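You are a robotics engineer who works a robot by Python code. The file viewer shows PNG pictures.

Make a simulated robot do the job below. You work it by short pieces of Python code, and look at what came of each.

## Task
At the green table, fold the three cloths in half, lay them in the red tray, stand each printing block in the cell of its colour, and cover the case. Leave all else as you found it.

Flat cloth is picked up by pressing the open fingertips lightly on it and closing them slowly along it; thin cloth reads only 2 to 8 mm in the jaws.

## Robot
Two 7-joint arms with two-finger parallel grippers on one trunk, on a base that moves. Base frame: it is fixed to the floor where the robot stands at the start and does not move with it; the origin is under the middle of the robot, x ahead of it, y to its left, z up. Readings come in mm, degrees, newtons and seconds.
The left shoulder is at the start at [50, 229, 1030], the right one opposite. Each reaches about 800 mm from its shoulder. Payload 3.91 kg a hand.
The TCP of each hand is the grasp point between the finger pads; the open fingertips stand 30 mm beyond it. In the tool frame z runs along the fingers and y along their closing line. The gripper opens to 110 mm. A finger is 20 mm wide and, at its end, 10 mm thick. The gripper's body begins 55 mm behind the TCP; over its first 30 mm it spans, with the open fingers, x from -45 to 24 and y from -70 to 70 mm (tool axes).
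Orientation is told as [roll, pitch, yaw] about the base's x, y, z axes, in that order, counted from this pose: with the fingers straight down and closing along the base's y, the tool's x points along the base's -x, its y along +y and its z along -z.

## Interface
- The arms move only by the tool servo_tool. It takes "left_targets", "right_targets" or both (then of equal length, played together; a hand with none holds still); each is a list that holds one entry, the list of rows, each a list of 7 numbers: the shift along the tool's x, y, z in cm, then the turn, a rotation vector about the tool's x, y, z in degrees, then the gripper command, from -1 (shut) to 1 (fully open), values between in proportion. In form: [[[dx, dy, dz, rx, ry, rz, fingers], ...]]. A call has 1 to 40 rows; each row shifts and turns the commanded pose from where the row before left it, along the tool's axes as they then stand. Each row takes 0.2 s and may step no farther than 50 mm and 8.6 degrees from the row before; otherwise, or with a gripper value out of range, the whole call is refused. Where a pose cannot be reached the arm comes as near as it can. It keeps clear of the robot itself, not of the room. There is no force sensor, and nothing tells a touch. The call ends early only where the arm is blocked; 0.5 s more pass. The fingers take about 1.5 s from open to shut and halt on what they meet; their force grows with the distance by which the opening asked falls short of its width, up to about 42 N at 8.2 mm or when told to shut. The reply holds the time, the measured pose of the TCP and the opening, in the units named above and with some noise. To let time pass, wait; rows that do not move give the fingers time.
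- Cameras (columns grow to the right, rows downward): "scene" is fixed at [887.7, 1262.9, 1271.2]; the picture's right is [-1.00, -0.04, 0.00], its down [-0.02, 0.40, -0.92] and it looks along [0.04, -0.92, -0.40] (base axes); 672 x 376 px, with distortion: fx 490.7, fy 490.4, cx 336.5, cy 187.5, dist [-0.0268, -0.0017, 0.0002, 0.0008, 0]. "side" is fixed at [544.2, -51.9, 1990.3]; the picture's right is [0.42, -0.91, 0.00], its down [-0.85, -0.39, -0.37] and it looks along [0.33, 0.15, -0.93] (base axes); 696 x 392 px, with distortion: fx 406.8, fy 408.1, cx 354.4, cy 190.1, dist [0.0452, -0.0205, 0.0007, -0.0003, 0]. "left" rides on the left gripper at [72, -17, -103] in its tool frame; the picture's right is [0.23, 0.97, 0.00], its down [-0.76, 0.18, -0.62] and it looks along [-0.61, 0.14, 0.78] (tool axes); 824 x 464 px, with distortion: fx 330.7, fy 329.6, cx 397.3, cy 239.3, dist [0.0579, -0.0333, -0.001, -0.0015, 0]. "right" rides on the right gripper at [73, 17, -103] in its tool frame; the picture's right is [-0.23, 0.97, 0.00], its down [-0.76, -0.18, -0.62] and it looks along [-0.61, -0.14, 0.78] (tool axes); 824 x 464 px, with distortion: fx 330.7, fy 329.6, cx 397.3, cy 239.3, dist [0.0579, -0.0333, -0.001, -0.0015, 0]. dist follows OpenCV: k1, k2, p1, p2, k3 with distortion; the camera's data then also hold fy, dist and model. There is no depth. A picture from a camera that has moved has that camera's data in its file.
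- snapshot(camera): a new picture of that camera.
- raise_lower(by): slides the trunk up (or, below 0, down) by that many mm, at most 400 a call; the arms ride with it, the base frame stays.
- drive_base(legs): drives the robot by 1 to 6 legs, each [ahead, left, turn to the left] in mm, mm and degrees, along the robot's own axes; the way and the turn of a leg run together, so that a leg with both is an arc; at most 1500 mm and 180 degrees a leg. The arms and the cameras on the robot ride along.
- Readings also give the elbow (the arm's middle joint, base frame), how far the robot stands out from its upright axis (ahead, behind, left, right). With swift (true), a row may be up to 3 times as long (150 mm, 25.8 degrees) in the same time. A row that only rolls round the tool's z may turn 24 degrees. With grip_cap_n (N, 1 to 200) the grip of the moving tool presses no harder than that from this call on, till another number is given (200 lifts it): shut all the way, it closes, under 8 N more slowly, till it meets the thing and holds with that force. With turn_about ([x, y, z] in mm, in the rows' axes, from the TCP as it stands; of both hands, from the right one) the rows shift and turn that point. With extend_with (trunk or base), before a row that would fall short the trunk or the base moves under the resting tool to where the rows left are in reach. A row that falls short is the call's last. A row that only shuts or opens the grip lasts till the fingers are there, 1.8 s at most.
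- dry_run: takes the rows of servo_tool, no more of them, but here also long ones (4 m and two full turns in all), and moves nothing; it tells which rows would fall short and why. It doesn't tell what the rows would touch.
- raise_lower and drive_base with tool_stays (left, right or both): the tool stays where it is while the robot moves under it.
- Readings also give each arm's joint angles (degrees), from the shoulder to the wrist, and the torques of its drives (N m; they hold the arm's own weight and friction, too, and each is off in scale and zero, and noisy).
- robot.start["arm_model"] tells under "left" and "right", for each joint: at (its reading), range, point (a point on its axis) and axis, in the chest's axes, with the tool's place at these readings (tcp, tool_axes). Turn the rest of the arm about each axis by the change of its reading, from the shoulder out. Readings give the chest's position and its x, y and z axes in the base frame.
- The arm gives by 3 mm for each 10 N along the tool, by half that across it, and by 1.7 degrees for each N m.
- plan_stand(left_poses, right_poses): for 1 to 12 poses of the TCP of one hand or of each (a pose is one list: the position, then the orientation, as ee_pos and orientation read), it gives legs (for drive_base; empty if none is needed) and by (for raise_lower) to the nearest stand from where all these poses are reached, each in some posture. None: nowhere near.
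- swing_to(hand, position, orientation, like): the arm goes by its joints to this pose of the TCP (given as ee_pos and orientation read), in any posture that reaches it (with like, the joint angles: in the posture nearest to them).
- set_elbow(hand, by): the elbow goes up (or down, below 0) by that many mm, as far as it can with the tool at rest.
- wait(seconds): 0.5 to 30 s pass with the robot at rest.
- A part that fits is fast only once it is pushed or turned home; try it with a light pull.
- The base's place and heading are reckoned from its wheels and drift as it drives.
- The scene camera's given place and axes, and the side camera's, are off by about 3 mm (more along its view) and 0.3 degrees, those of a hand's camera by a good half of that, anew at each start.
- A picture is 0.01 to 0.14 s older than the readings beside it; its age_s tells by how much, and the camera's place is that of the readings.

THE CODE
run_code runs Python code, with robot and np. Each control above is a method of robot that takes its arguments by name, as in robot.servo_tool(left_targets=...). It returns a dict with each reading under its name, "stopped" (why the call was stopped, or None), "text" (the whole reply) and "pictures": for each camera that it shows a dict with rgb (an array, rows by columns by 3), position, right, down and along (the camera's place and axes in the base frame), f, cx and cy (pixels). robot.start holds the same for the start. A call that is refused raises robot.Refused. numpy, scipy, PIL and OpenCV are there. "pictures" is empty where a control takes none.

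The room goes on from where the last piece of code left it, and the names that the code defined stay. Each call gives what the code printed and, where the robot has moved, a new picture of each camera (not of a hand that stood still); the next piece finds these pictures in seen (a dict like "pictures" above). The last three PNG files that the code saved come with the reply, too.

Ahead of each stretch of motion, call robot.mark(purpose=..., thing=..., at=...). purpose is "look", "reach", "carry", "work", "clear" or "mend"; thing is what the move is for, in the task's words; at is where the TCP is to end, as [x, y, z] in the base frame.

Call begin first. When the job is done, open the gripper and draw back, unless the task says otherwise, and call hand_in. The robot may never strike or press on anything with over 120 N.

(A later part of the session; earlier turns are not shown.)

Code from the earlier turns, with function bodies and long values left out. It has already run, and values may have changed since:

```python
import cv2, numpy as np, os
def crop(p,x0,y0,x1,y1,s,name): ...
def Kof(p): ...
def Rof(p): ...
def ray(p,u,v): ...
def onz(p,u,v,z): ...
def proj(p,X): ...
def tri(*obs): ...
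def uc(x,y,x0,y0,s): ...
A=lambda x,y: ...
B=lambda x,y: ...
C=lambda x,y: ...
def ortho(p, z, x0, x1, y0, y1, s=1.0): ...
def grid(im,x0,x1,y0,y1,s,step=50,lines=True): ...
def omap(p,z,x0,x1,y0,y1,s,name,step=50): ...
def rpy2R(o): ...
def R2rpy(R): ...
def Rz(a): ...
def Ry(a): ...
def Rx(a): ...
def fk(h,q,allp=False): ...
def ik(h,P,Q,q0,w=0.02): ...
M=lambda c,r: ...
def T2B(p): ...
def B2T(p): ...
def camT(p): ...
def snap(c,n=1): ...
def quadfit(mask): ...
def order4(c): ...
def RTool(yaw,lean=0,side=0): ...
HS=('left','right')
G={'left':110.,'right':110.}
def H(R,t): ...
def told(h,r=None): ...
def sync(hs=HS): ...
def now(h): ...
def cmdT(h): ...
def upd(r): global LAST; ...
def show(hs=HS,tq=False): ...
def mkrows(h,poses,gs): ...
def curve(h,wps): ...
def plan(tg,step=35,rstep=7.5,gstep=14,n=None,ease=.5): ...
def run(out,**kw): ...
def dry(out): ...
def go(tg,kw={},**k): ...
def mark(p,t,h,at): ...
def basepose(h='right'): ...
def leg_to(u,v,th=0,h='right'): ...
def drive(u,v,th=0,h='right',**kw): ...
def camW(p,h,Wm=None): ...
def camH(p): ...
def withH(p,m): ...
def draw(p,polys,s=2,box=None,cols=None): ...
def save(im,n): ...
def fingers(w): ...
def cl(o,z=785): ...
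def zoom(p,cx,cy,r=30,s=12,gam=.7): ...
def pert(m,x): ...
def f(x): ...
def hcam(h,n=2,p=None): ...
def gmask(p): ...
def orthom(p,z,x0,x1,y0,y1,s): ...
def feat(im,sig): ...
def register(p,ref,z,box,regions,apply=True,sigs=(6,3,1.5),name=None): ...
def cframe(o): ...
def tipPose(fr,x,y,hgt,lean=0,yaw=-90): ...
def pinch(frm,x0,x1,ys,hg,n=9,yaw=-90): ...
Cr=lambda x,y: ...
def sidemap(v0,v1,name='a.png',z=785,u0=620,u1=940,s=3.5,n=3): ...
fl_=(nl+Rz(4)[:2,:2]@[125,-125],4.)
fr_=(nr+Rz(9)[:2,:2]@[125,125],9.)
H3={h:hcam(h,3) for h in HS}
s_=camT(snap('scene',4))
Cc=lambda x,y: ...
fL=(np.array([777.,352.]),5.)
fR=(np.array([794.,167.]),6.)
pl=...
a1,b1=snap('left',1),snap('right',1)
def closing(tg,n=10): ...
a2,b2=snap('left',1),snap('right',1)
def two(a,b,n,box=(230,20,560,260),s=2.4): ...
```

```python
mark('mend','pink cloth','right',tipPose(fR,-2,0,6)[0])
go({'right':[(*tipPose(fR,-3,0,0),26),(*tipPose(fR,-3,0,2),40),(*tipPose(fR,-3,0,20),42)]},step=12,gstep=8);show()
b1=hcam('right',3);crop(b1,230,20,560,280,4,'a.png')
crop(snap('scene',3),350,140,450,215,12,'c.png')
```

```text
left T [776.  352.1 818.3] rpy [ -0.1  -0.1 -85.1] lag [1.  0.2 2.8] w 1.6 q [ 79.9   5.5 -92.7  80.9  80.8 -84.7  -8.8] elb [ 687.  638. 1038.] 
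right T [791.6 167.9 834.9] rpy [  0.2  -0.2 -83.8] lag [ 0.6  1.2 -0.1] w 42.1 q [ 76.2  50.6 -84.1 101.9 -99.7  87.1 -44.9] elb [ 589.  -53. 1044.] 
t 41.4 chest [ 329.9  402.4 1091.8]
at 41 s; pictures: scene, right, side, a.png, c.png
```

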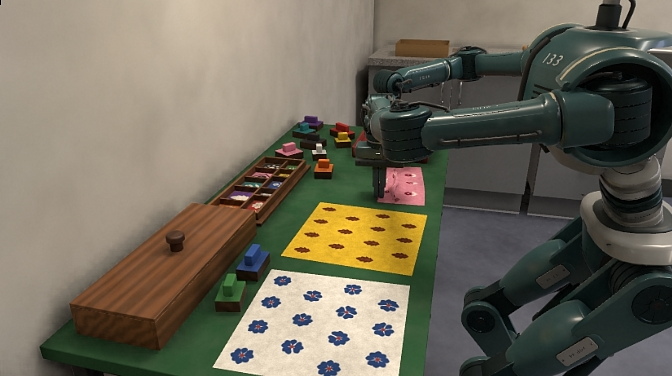

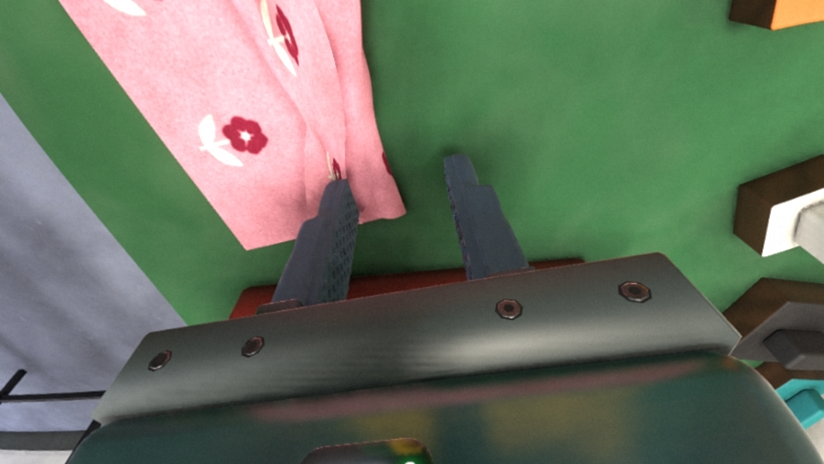

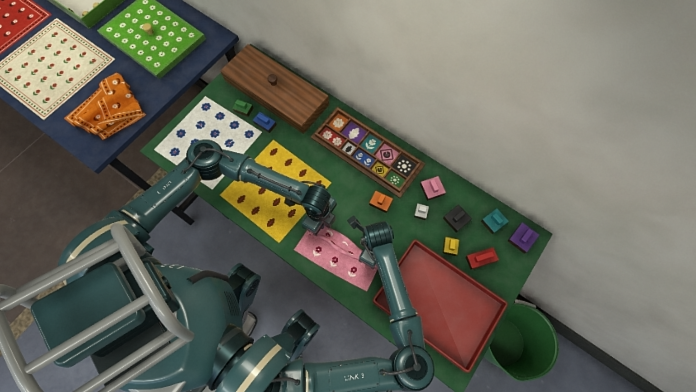

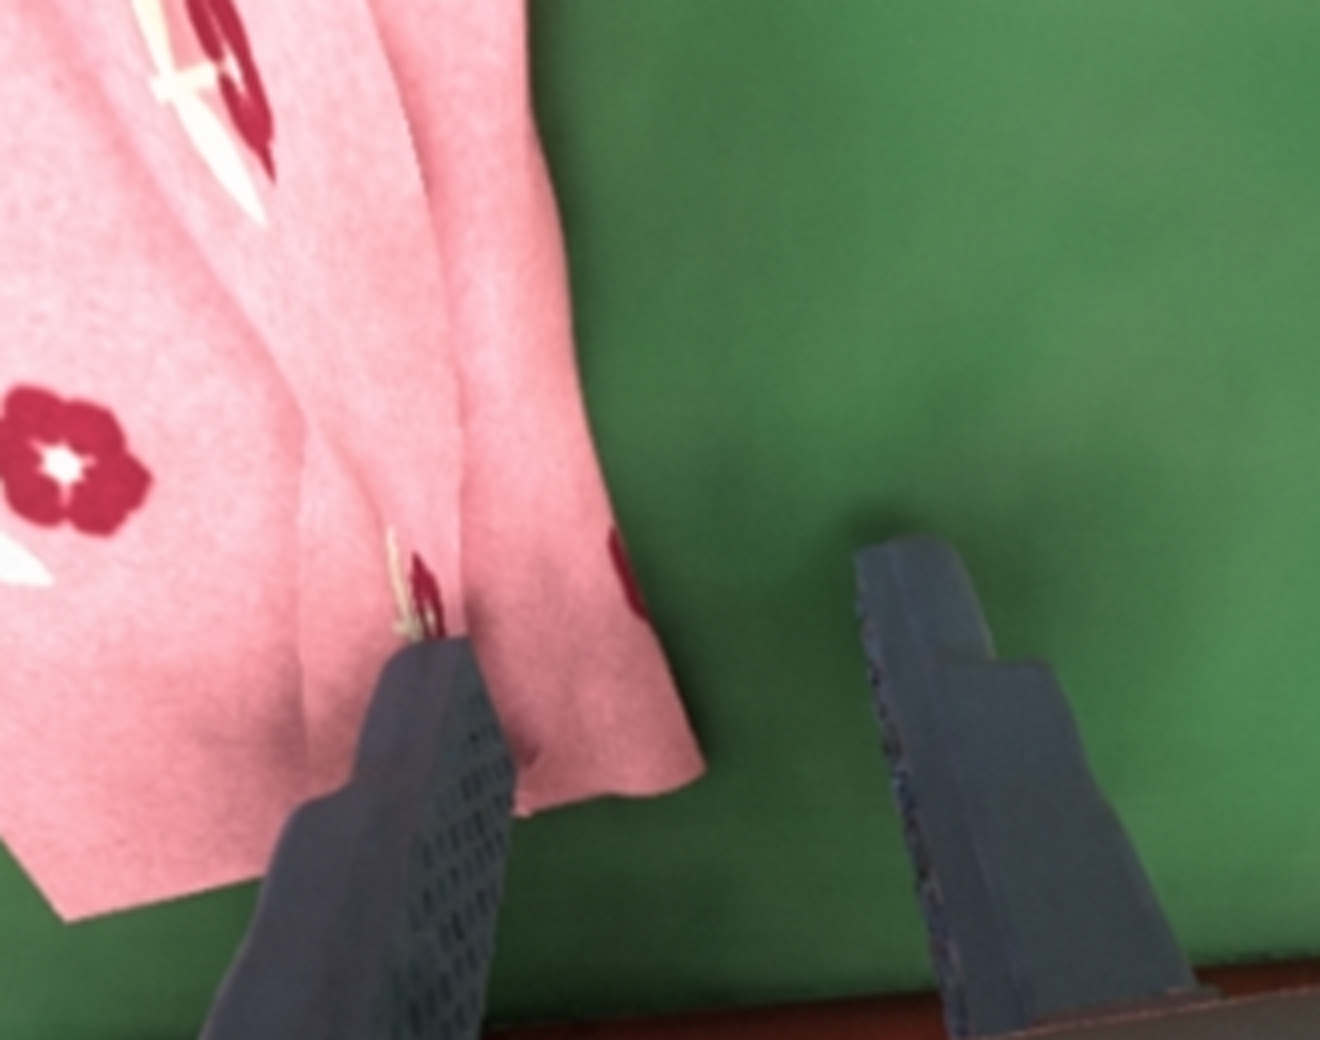

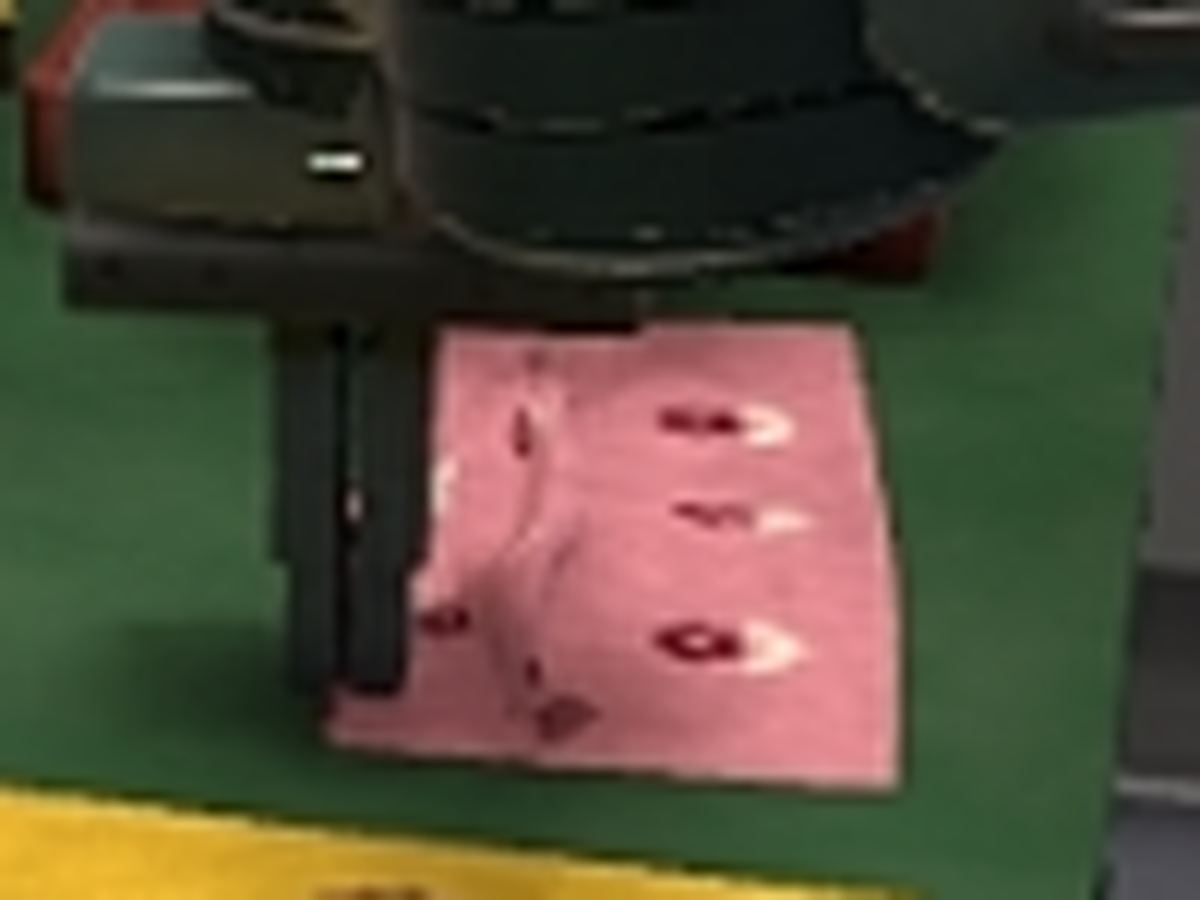

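```python
omap(camW(b1,'right'),790,680,840,110,240,7,'a.png',10)
sidemap(90,420,'c.png',790,640,860,4)
```

```text
at 41 s; pictures: a.png, c.png
```

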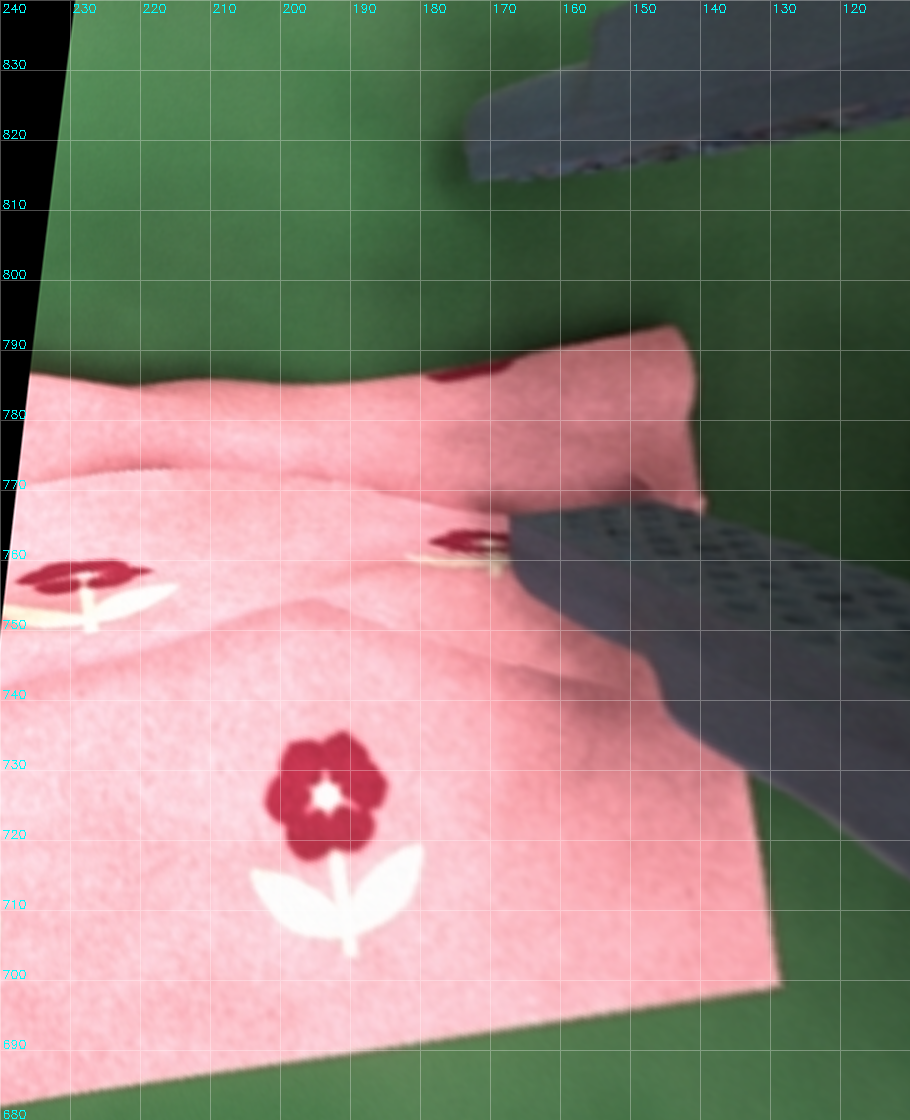

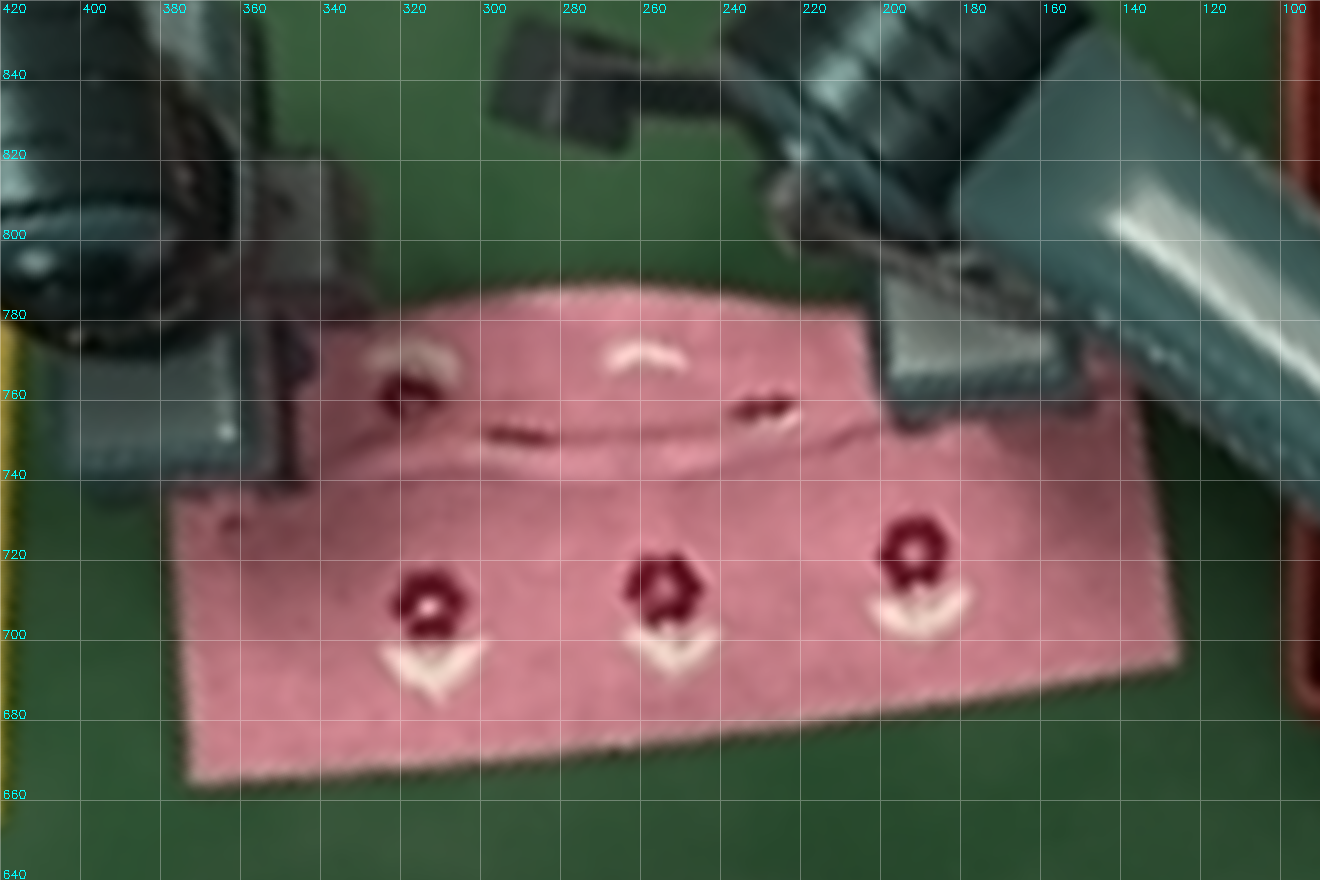

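```python
fR=(np.array([787.,163.]),8.)
pl=plan({'right':[(*tipPose(fR,1,0,14,-10),34),(*tipPose(fR,0,0,2.5,-12),33)]},step=8,rstep=4);dry(pl);run(pl);show(('right',),tq=True)
b1=snap('right',1)
closing({'right':tipPose(fR,-7,0,-0.5,-12)},9);show(('right',),tq=True)
two(b1,snap('right',1),'a.png')
```

```text
5 rows: every row is in reach
right T [794.5 165.5 820.8] rpy [-11.8  -0.1 -82. ] lag [1.3 1.7 4. ] w 33.6 q [ 76.   44.5 -85.3  89.8 -92.8  94.3 -52.4] elb [ 611.  -28. 1037.] ('tq', [7.54, 2.06, 3.23, 0.29, -0.43, -0.15, 0.07])
t 42.9 chest [ 329.2  402.6 1091.9]
right T [789.7 164.2 817.2] rpy [-11.2  -0.2 -81.9] lag [3.4 1.3 3.4] w 0.0 q [ 75.5  45.5 -85.4  91.6 -93.5  93.5 -51.8] elb [ 607.  -33. 1036.] ('tq', [6.44, 1.79, 2.01, 1.14, 1.1, 1.02, 0.06])
t 50.1 chest [ 329.8  402.7 1091.8]
at 50 s; pictures: scene, right, side, a.png
```

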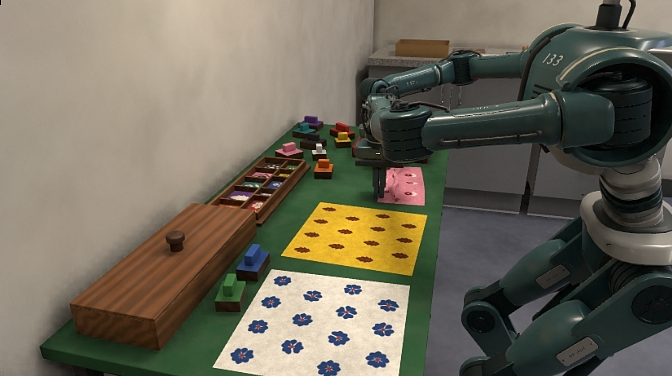

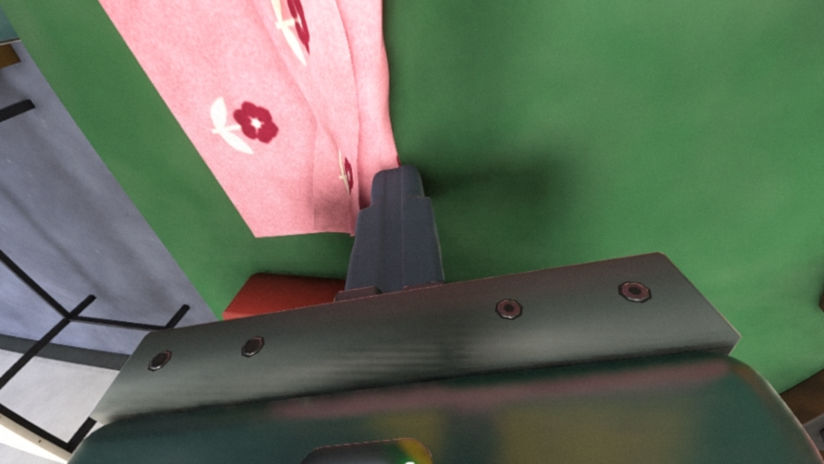

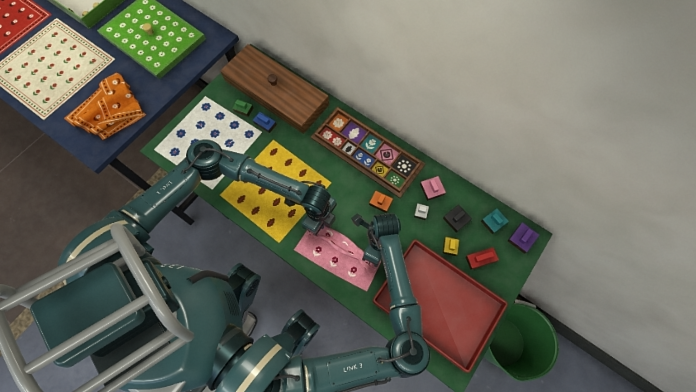

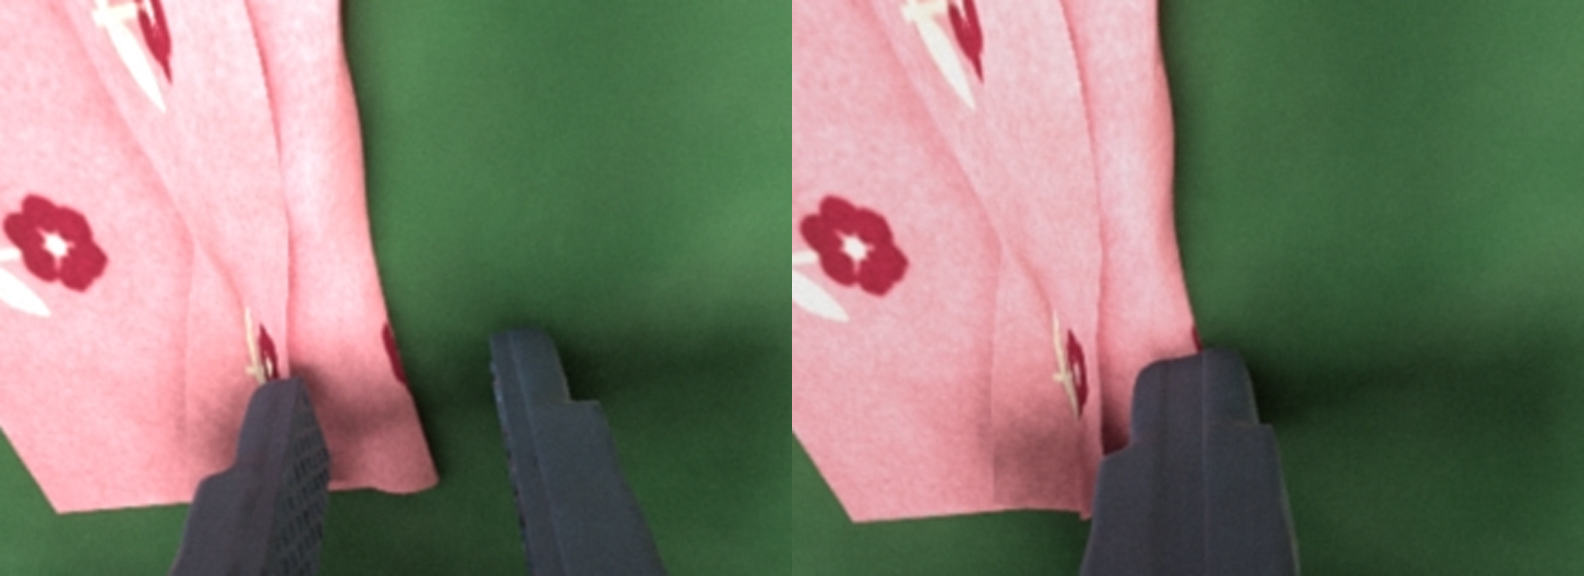

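```python
mark('mend','pink cloth','left',tipPose(fL,0,-12,95)[0])
pl=plan({'left':[(*tipPose(fL,0,-2,35),0),(*tipPose(fL,2,-13,95),0)]},step=16);dry(pl);run(pl);show()
crop(snap('scene',3),340,120,450,215,11,'c.png');crop(snap('right',2),200,0,560,260,4,'a.png');crop(snap('left',2),200,0,560,280,4,'b.png')
```

```text
7 rows: every row is in reach
left T [780.1 339.5 910.3] rpy [ -0.2  -0.2 -85. ] lag [-0.   0.3  0.3] w 1.6 q [ 87.5   3.4 -85.5  80.   87.  -93.7  -8.5] elb [ 692.  627. 1082.] 
right T [789.8 164.1 817.2] rpy [-11.3  -0.2 -81.9] lag [3.5 1.2 3.4] w 0.0 q [ 75.5  45.5 -85.3  91.6 -93.4  93.6 -51.8] elb [ 607.  -33. 1036.] 
t 52.0 chest [ 330.4  402.4 1091.8]
at 54 s; pictures: scene, left, side, c.png, a.png, b.png
```

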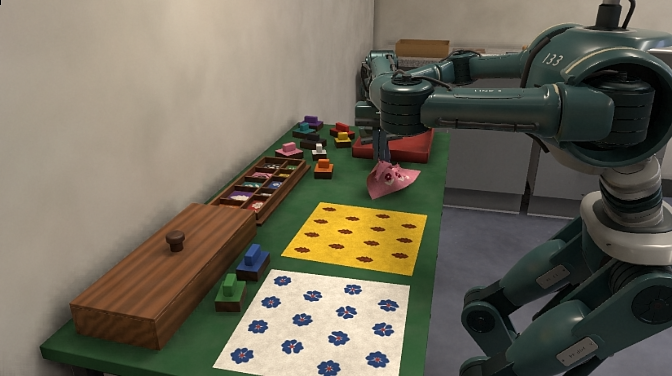

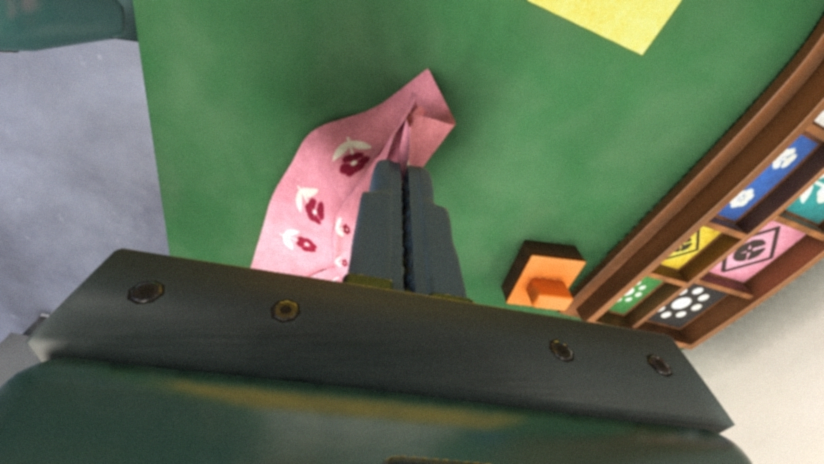

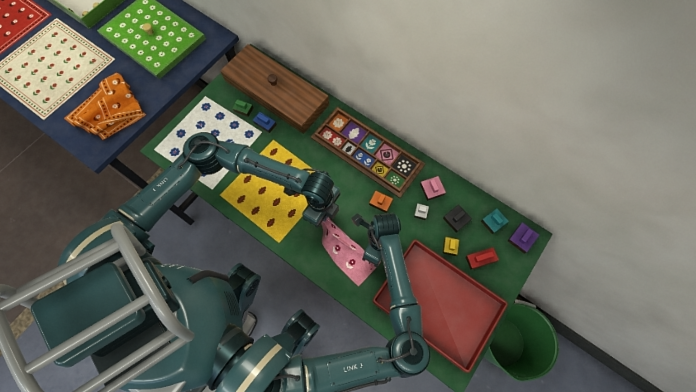

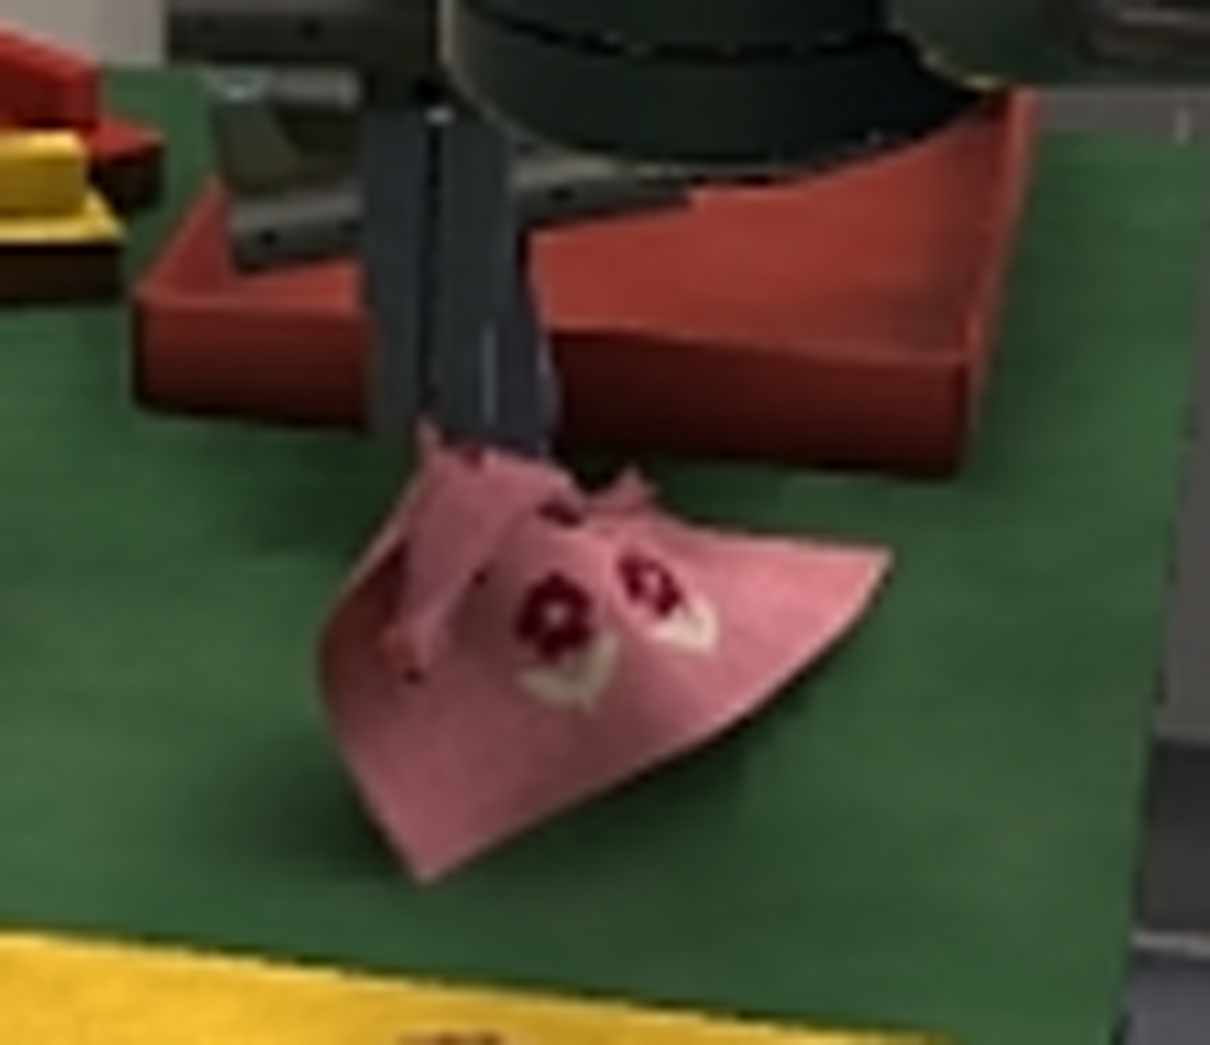

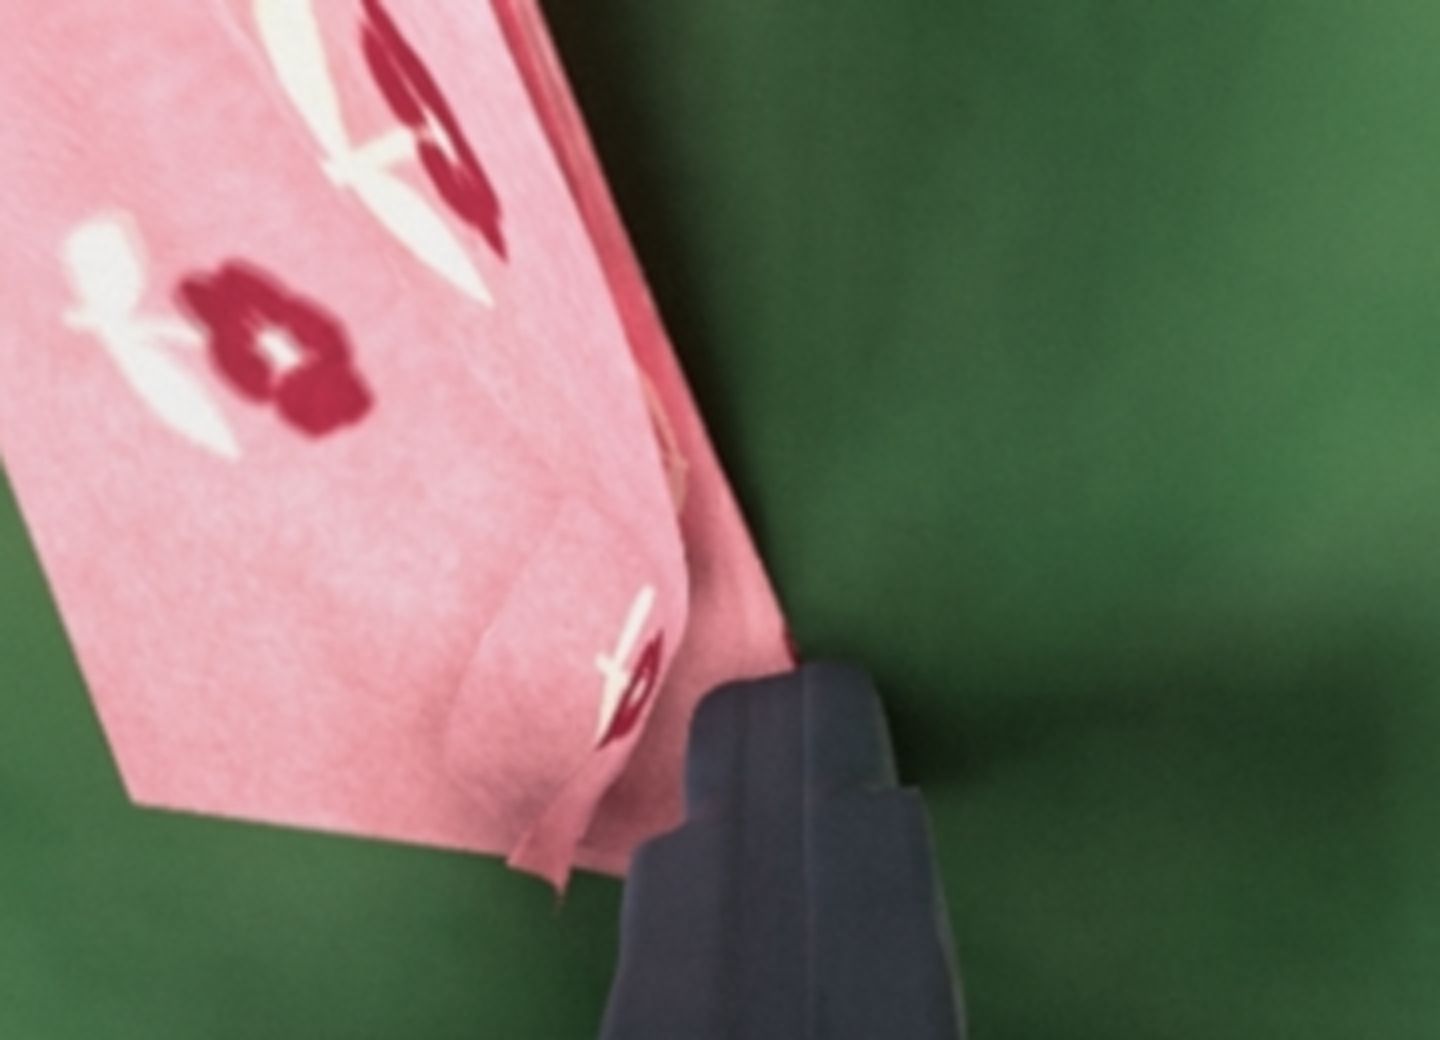

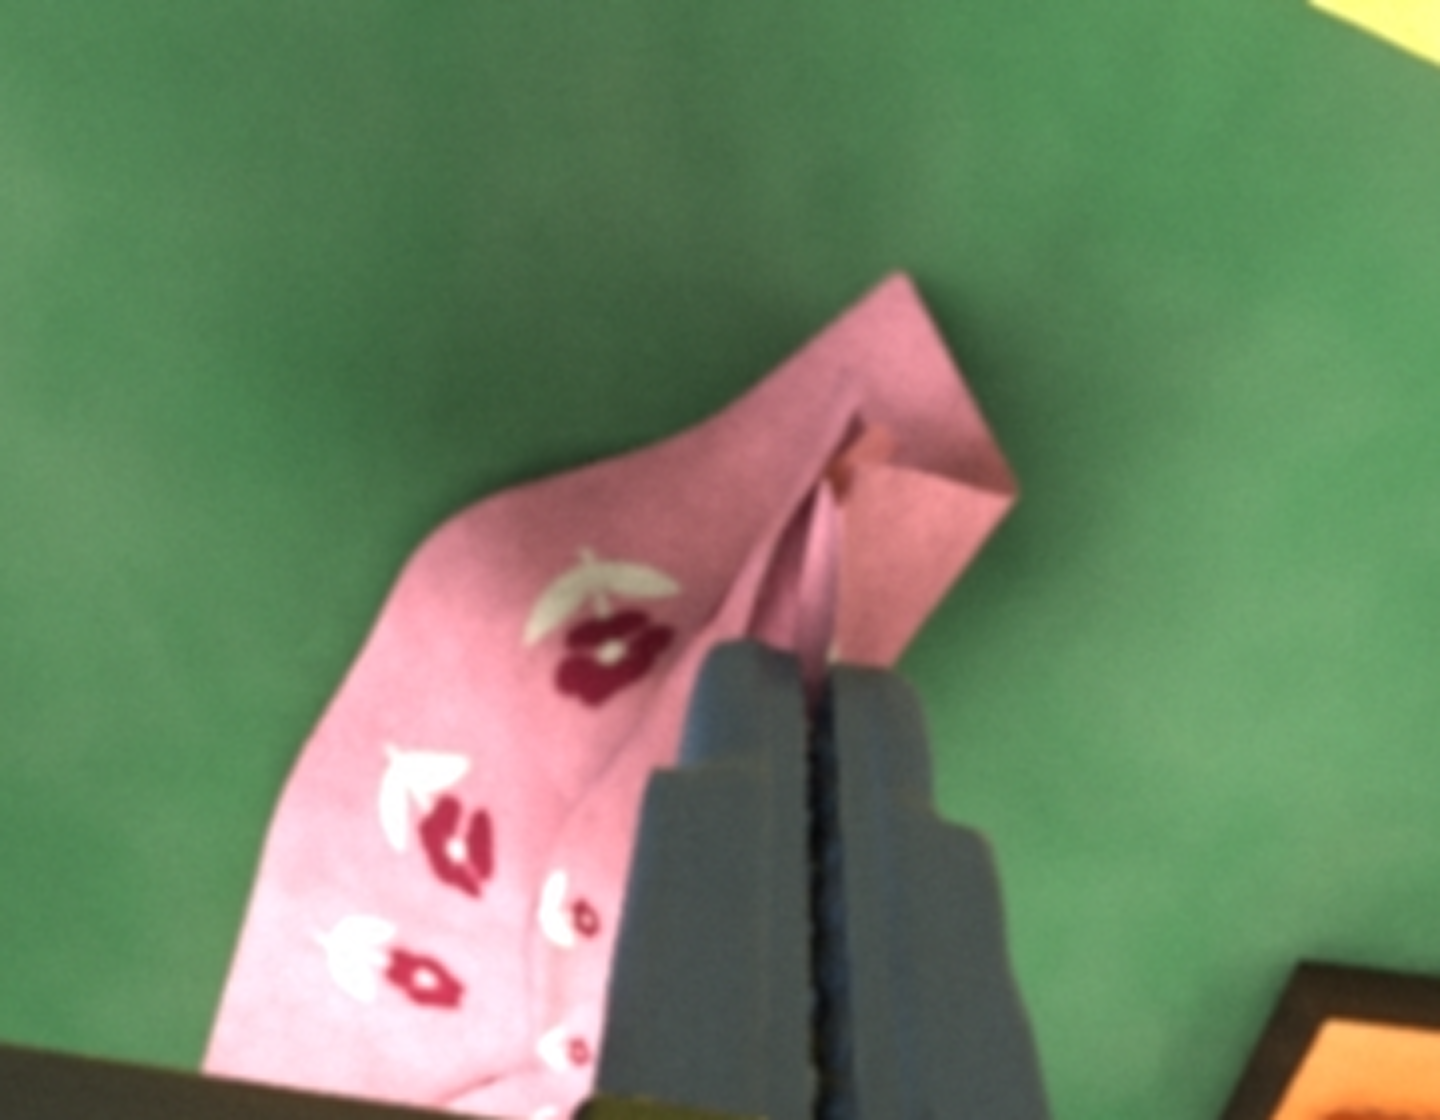

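```python
pr=camW(hcam('right',2),'right');plf=camW(hcam('left',2),'left');s_=camT(snap('scene',4));sd_=camT(snap('side',4))
crop(pr,200,0,460,260,5,'a.png');crop(s_,355,145,430,205,18,'b.png');crop(sd_,305,200,395,295,12,'c.png')
```

```text
at 55 s; pictures: a.png, b.png, c.png
```

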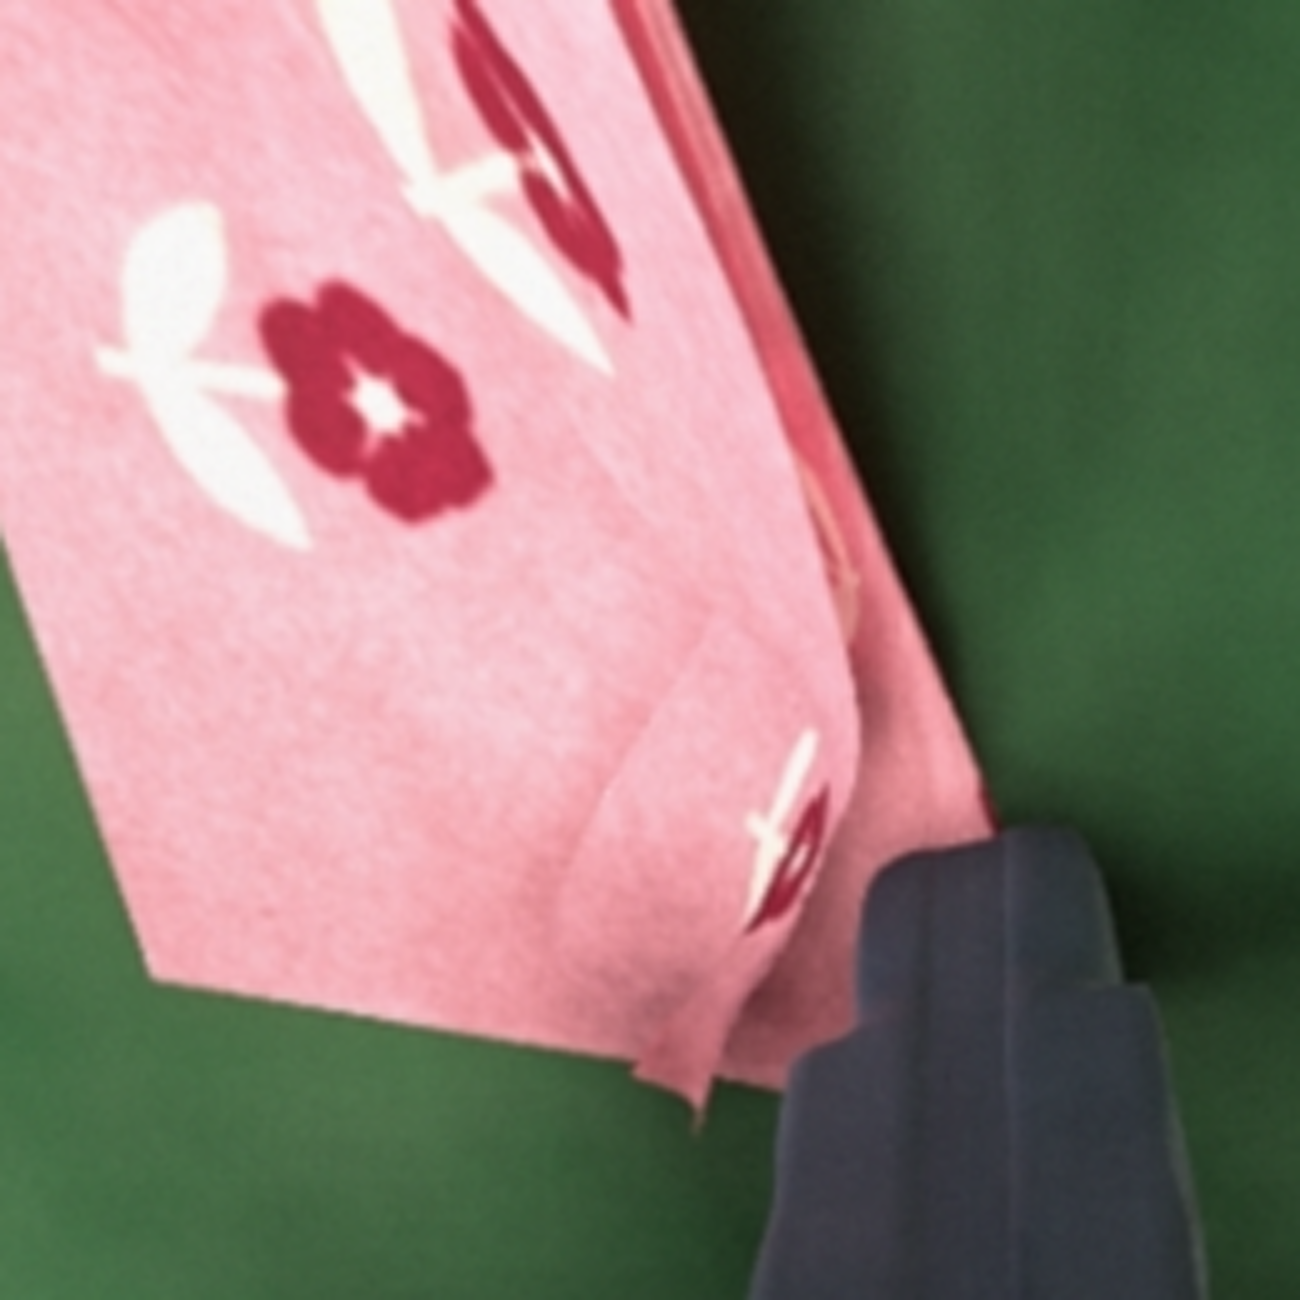

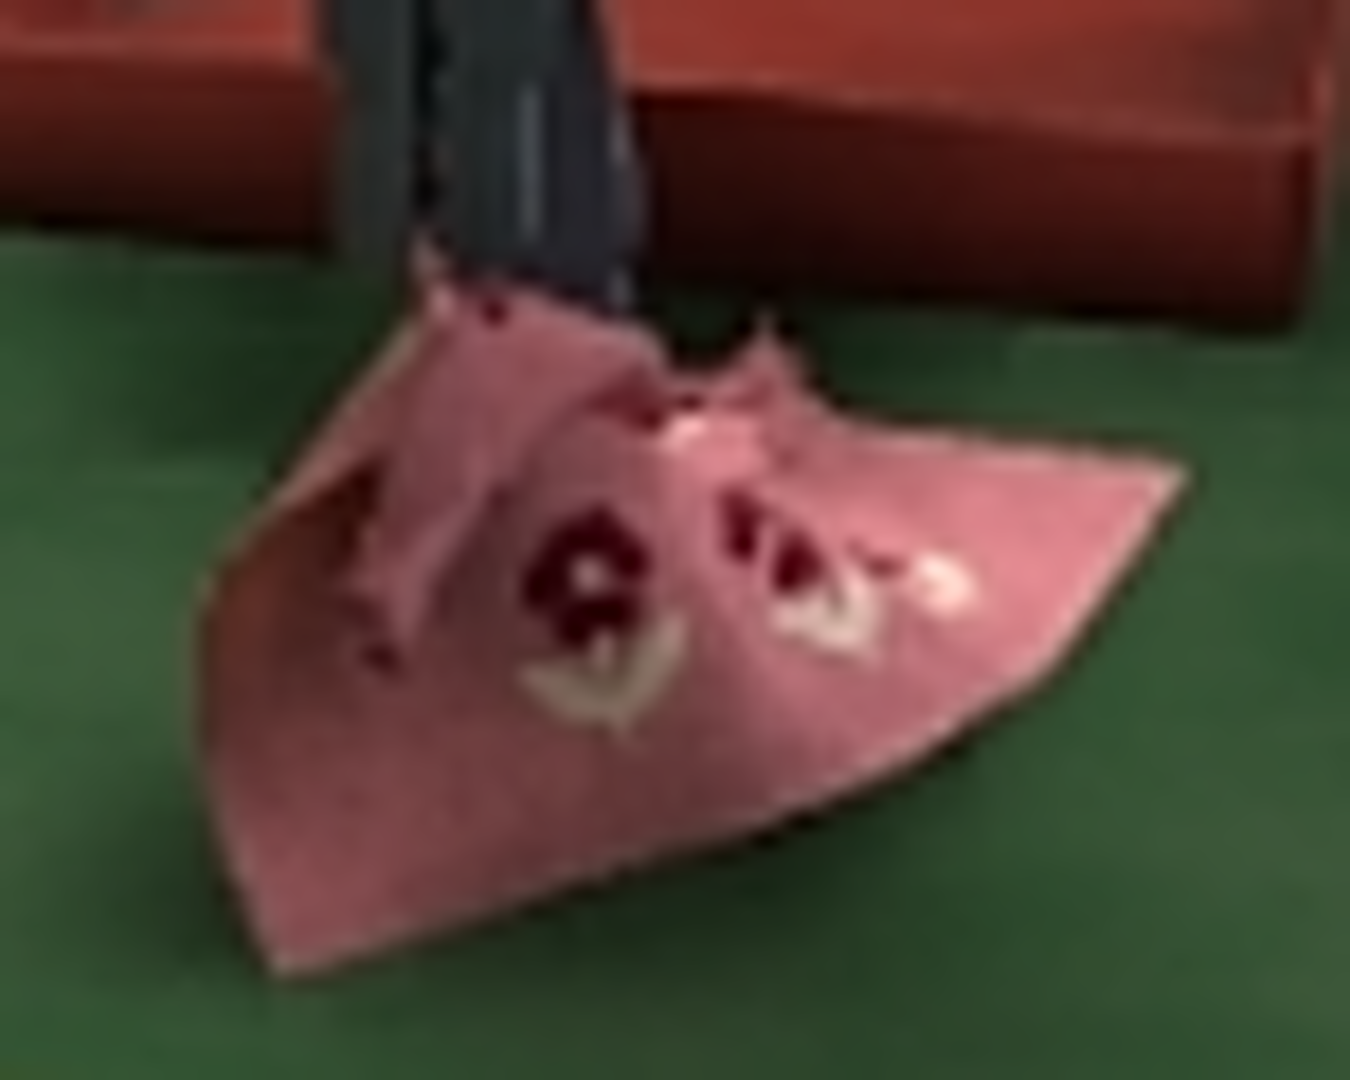

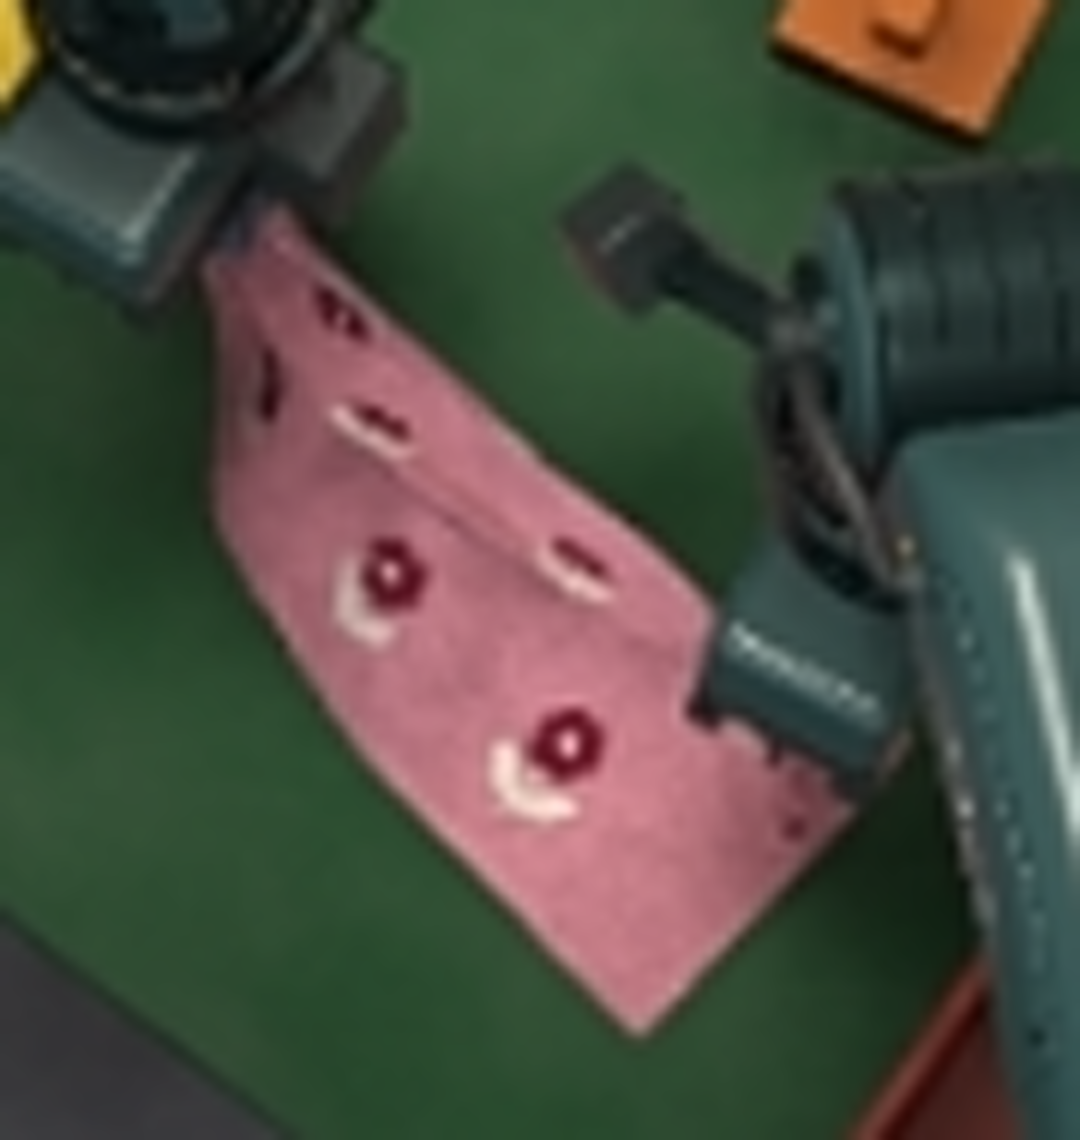

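```python
Cr=lambda x,y:uc(x,y,200,0,5);Cc=lambda x,y:uc(x,y,355,145,18)
cor,e=tri((pr,*Cr(697,1125)),(s_,*Cc(768,322)));print(cor,e)
print(tri((pr,*Cr(635,1072)),(s_,*Cc(800,370))))
print('near right corner',tri((pr,*Cr(152,978)),(s_,*Cc(1188,466))))
fC=(np.array([cor[0],cor[1]+8]),10.)
mark('mend','pink cloth','right',tipPose(fC,0,0,6)[0])
pl=plan({'right':[(*tipPose(fR,-7,0,22,-10),0),(*tipPose(fC,2,0,42,0),30)]},step=14,rstep=5);dry(pl);run(pl);show()
pr=camW(hcam('right',2),'right');s_=camT(snap('scene',4))
crop(pr,250,20,510,280,5,'a.png');crop(s_,355,145,430,205,18,'b.png')
```

```text
[757.6 150.4 801.6] [0.1, 0.1]
(array([751.1, 153. , 796.2]), [1.1, 1.1])
near right corner (array([692.6, 153.6, 785.5]), [0.1, 0.1])
5 rows: every row is in reach
left T [781.1 340.1 910.3] rpy [ -0.2  -0.2 -85. ] lag [1.  0.9 0.3] w 1.6 q [ 87.5   3.4 -85.5  79.8  87.  -93.7  -8.6] elb [ 692.  627. 1082.] 
right T [759.8 159.5 856.5] rpy [  0.2   0.  -80.1] lag [ 0.2  0.8 -0.5] w 30.4 q [ 77.1  56.1 -82.5 110.5 -98.   89.3 -45.7] elb [ 567.  -72. 1052.] 
t 56.2 chest [ 330.5  402.2 1091.9]
at 57 s; pictures: scene, right, side, a.png, b.png
```

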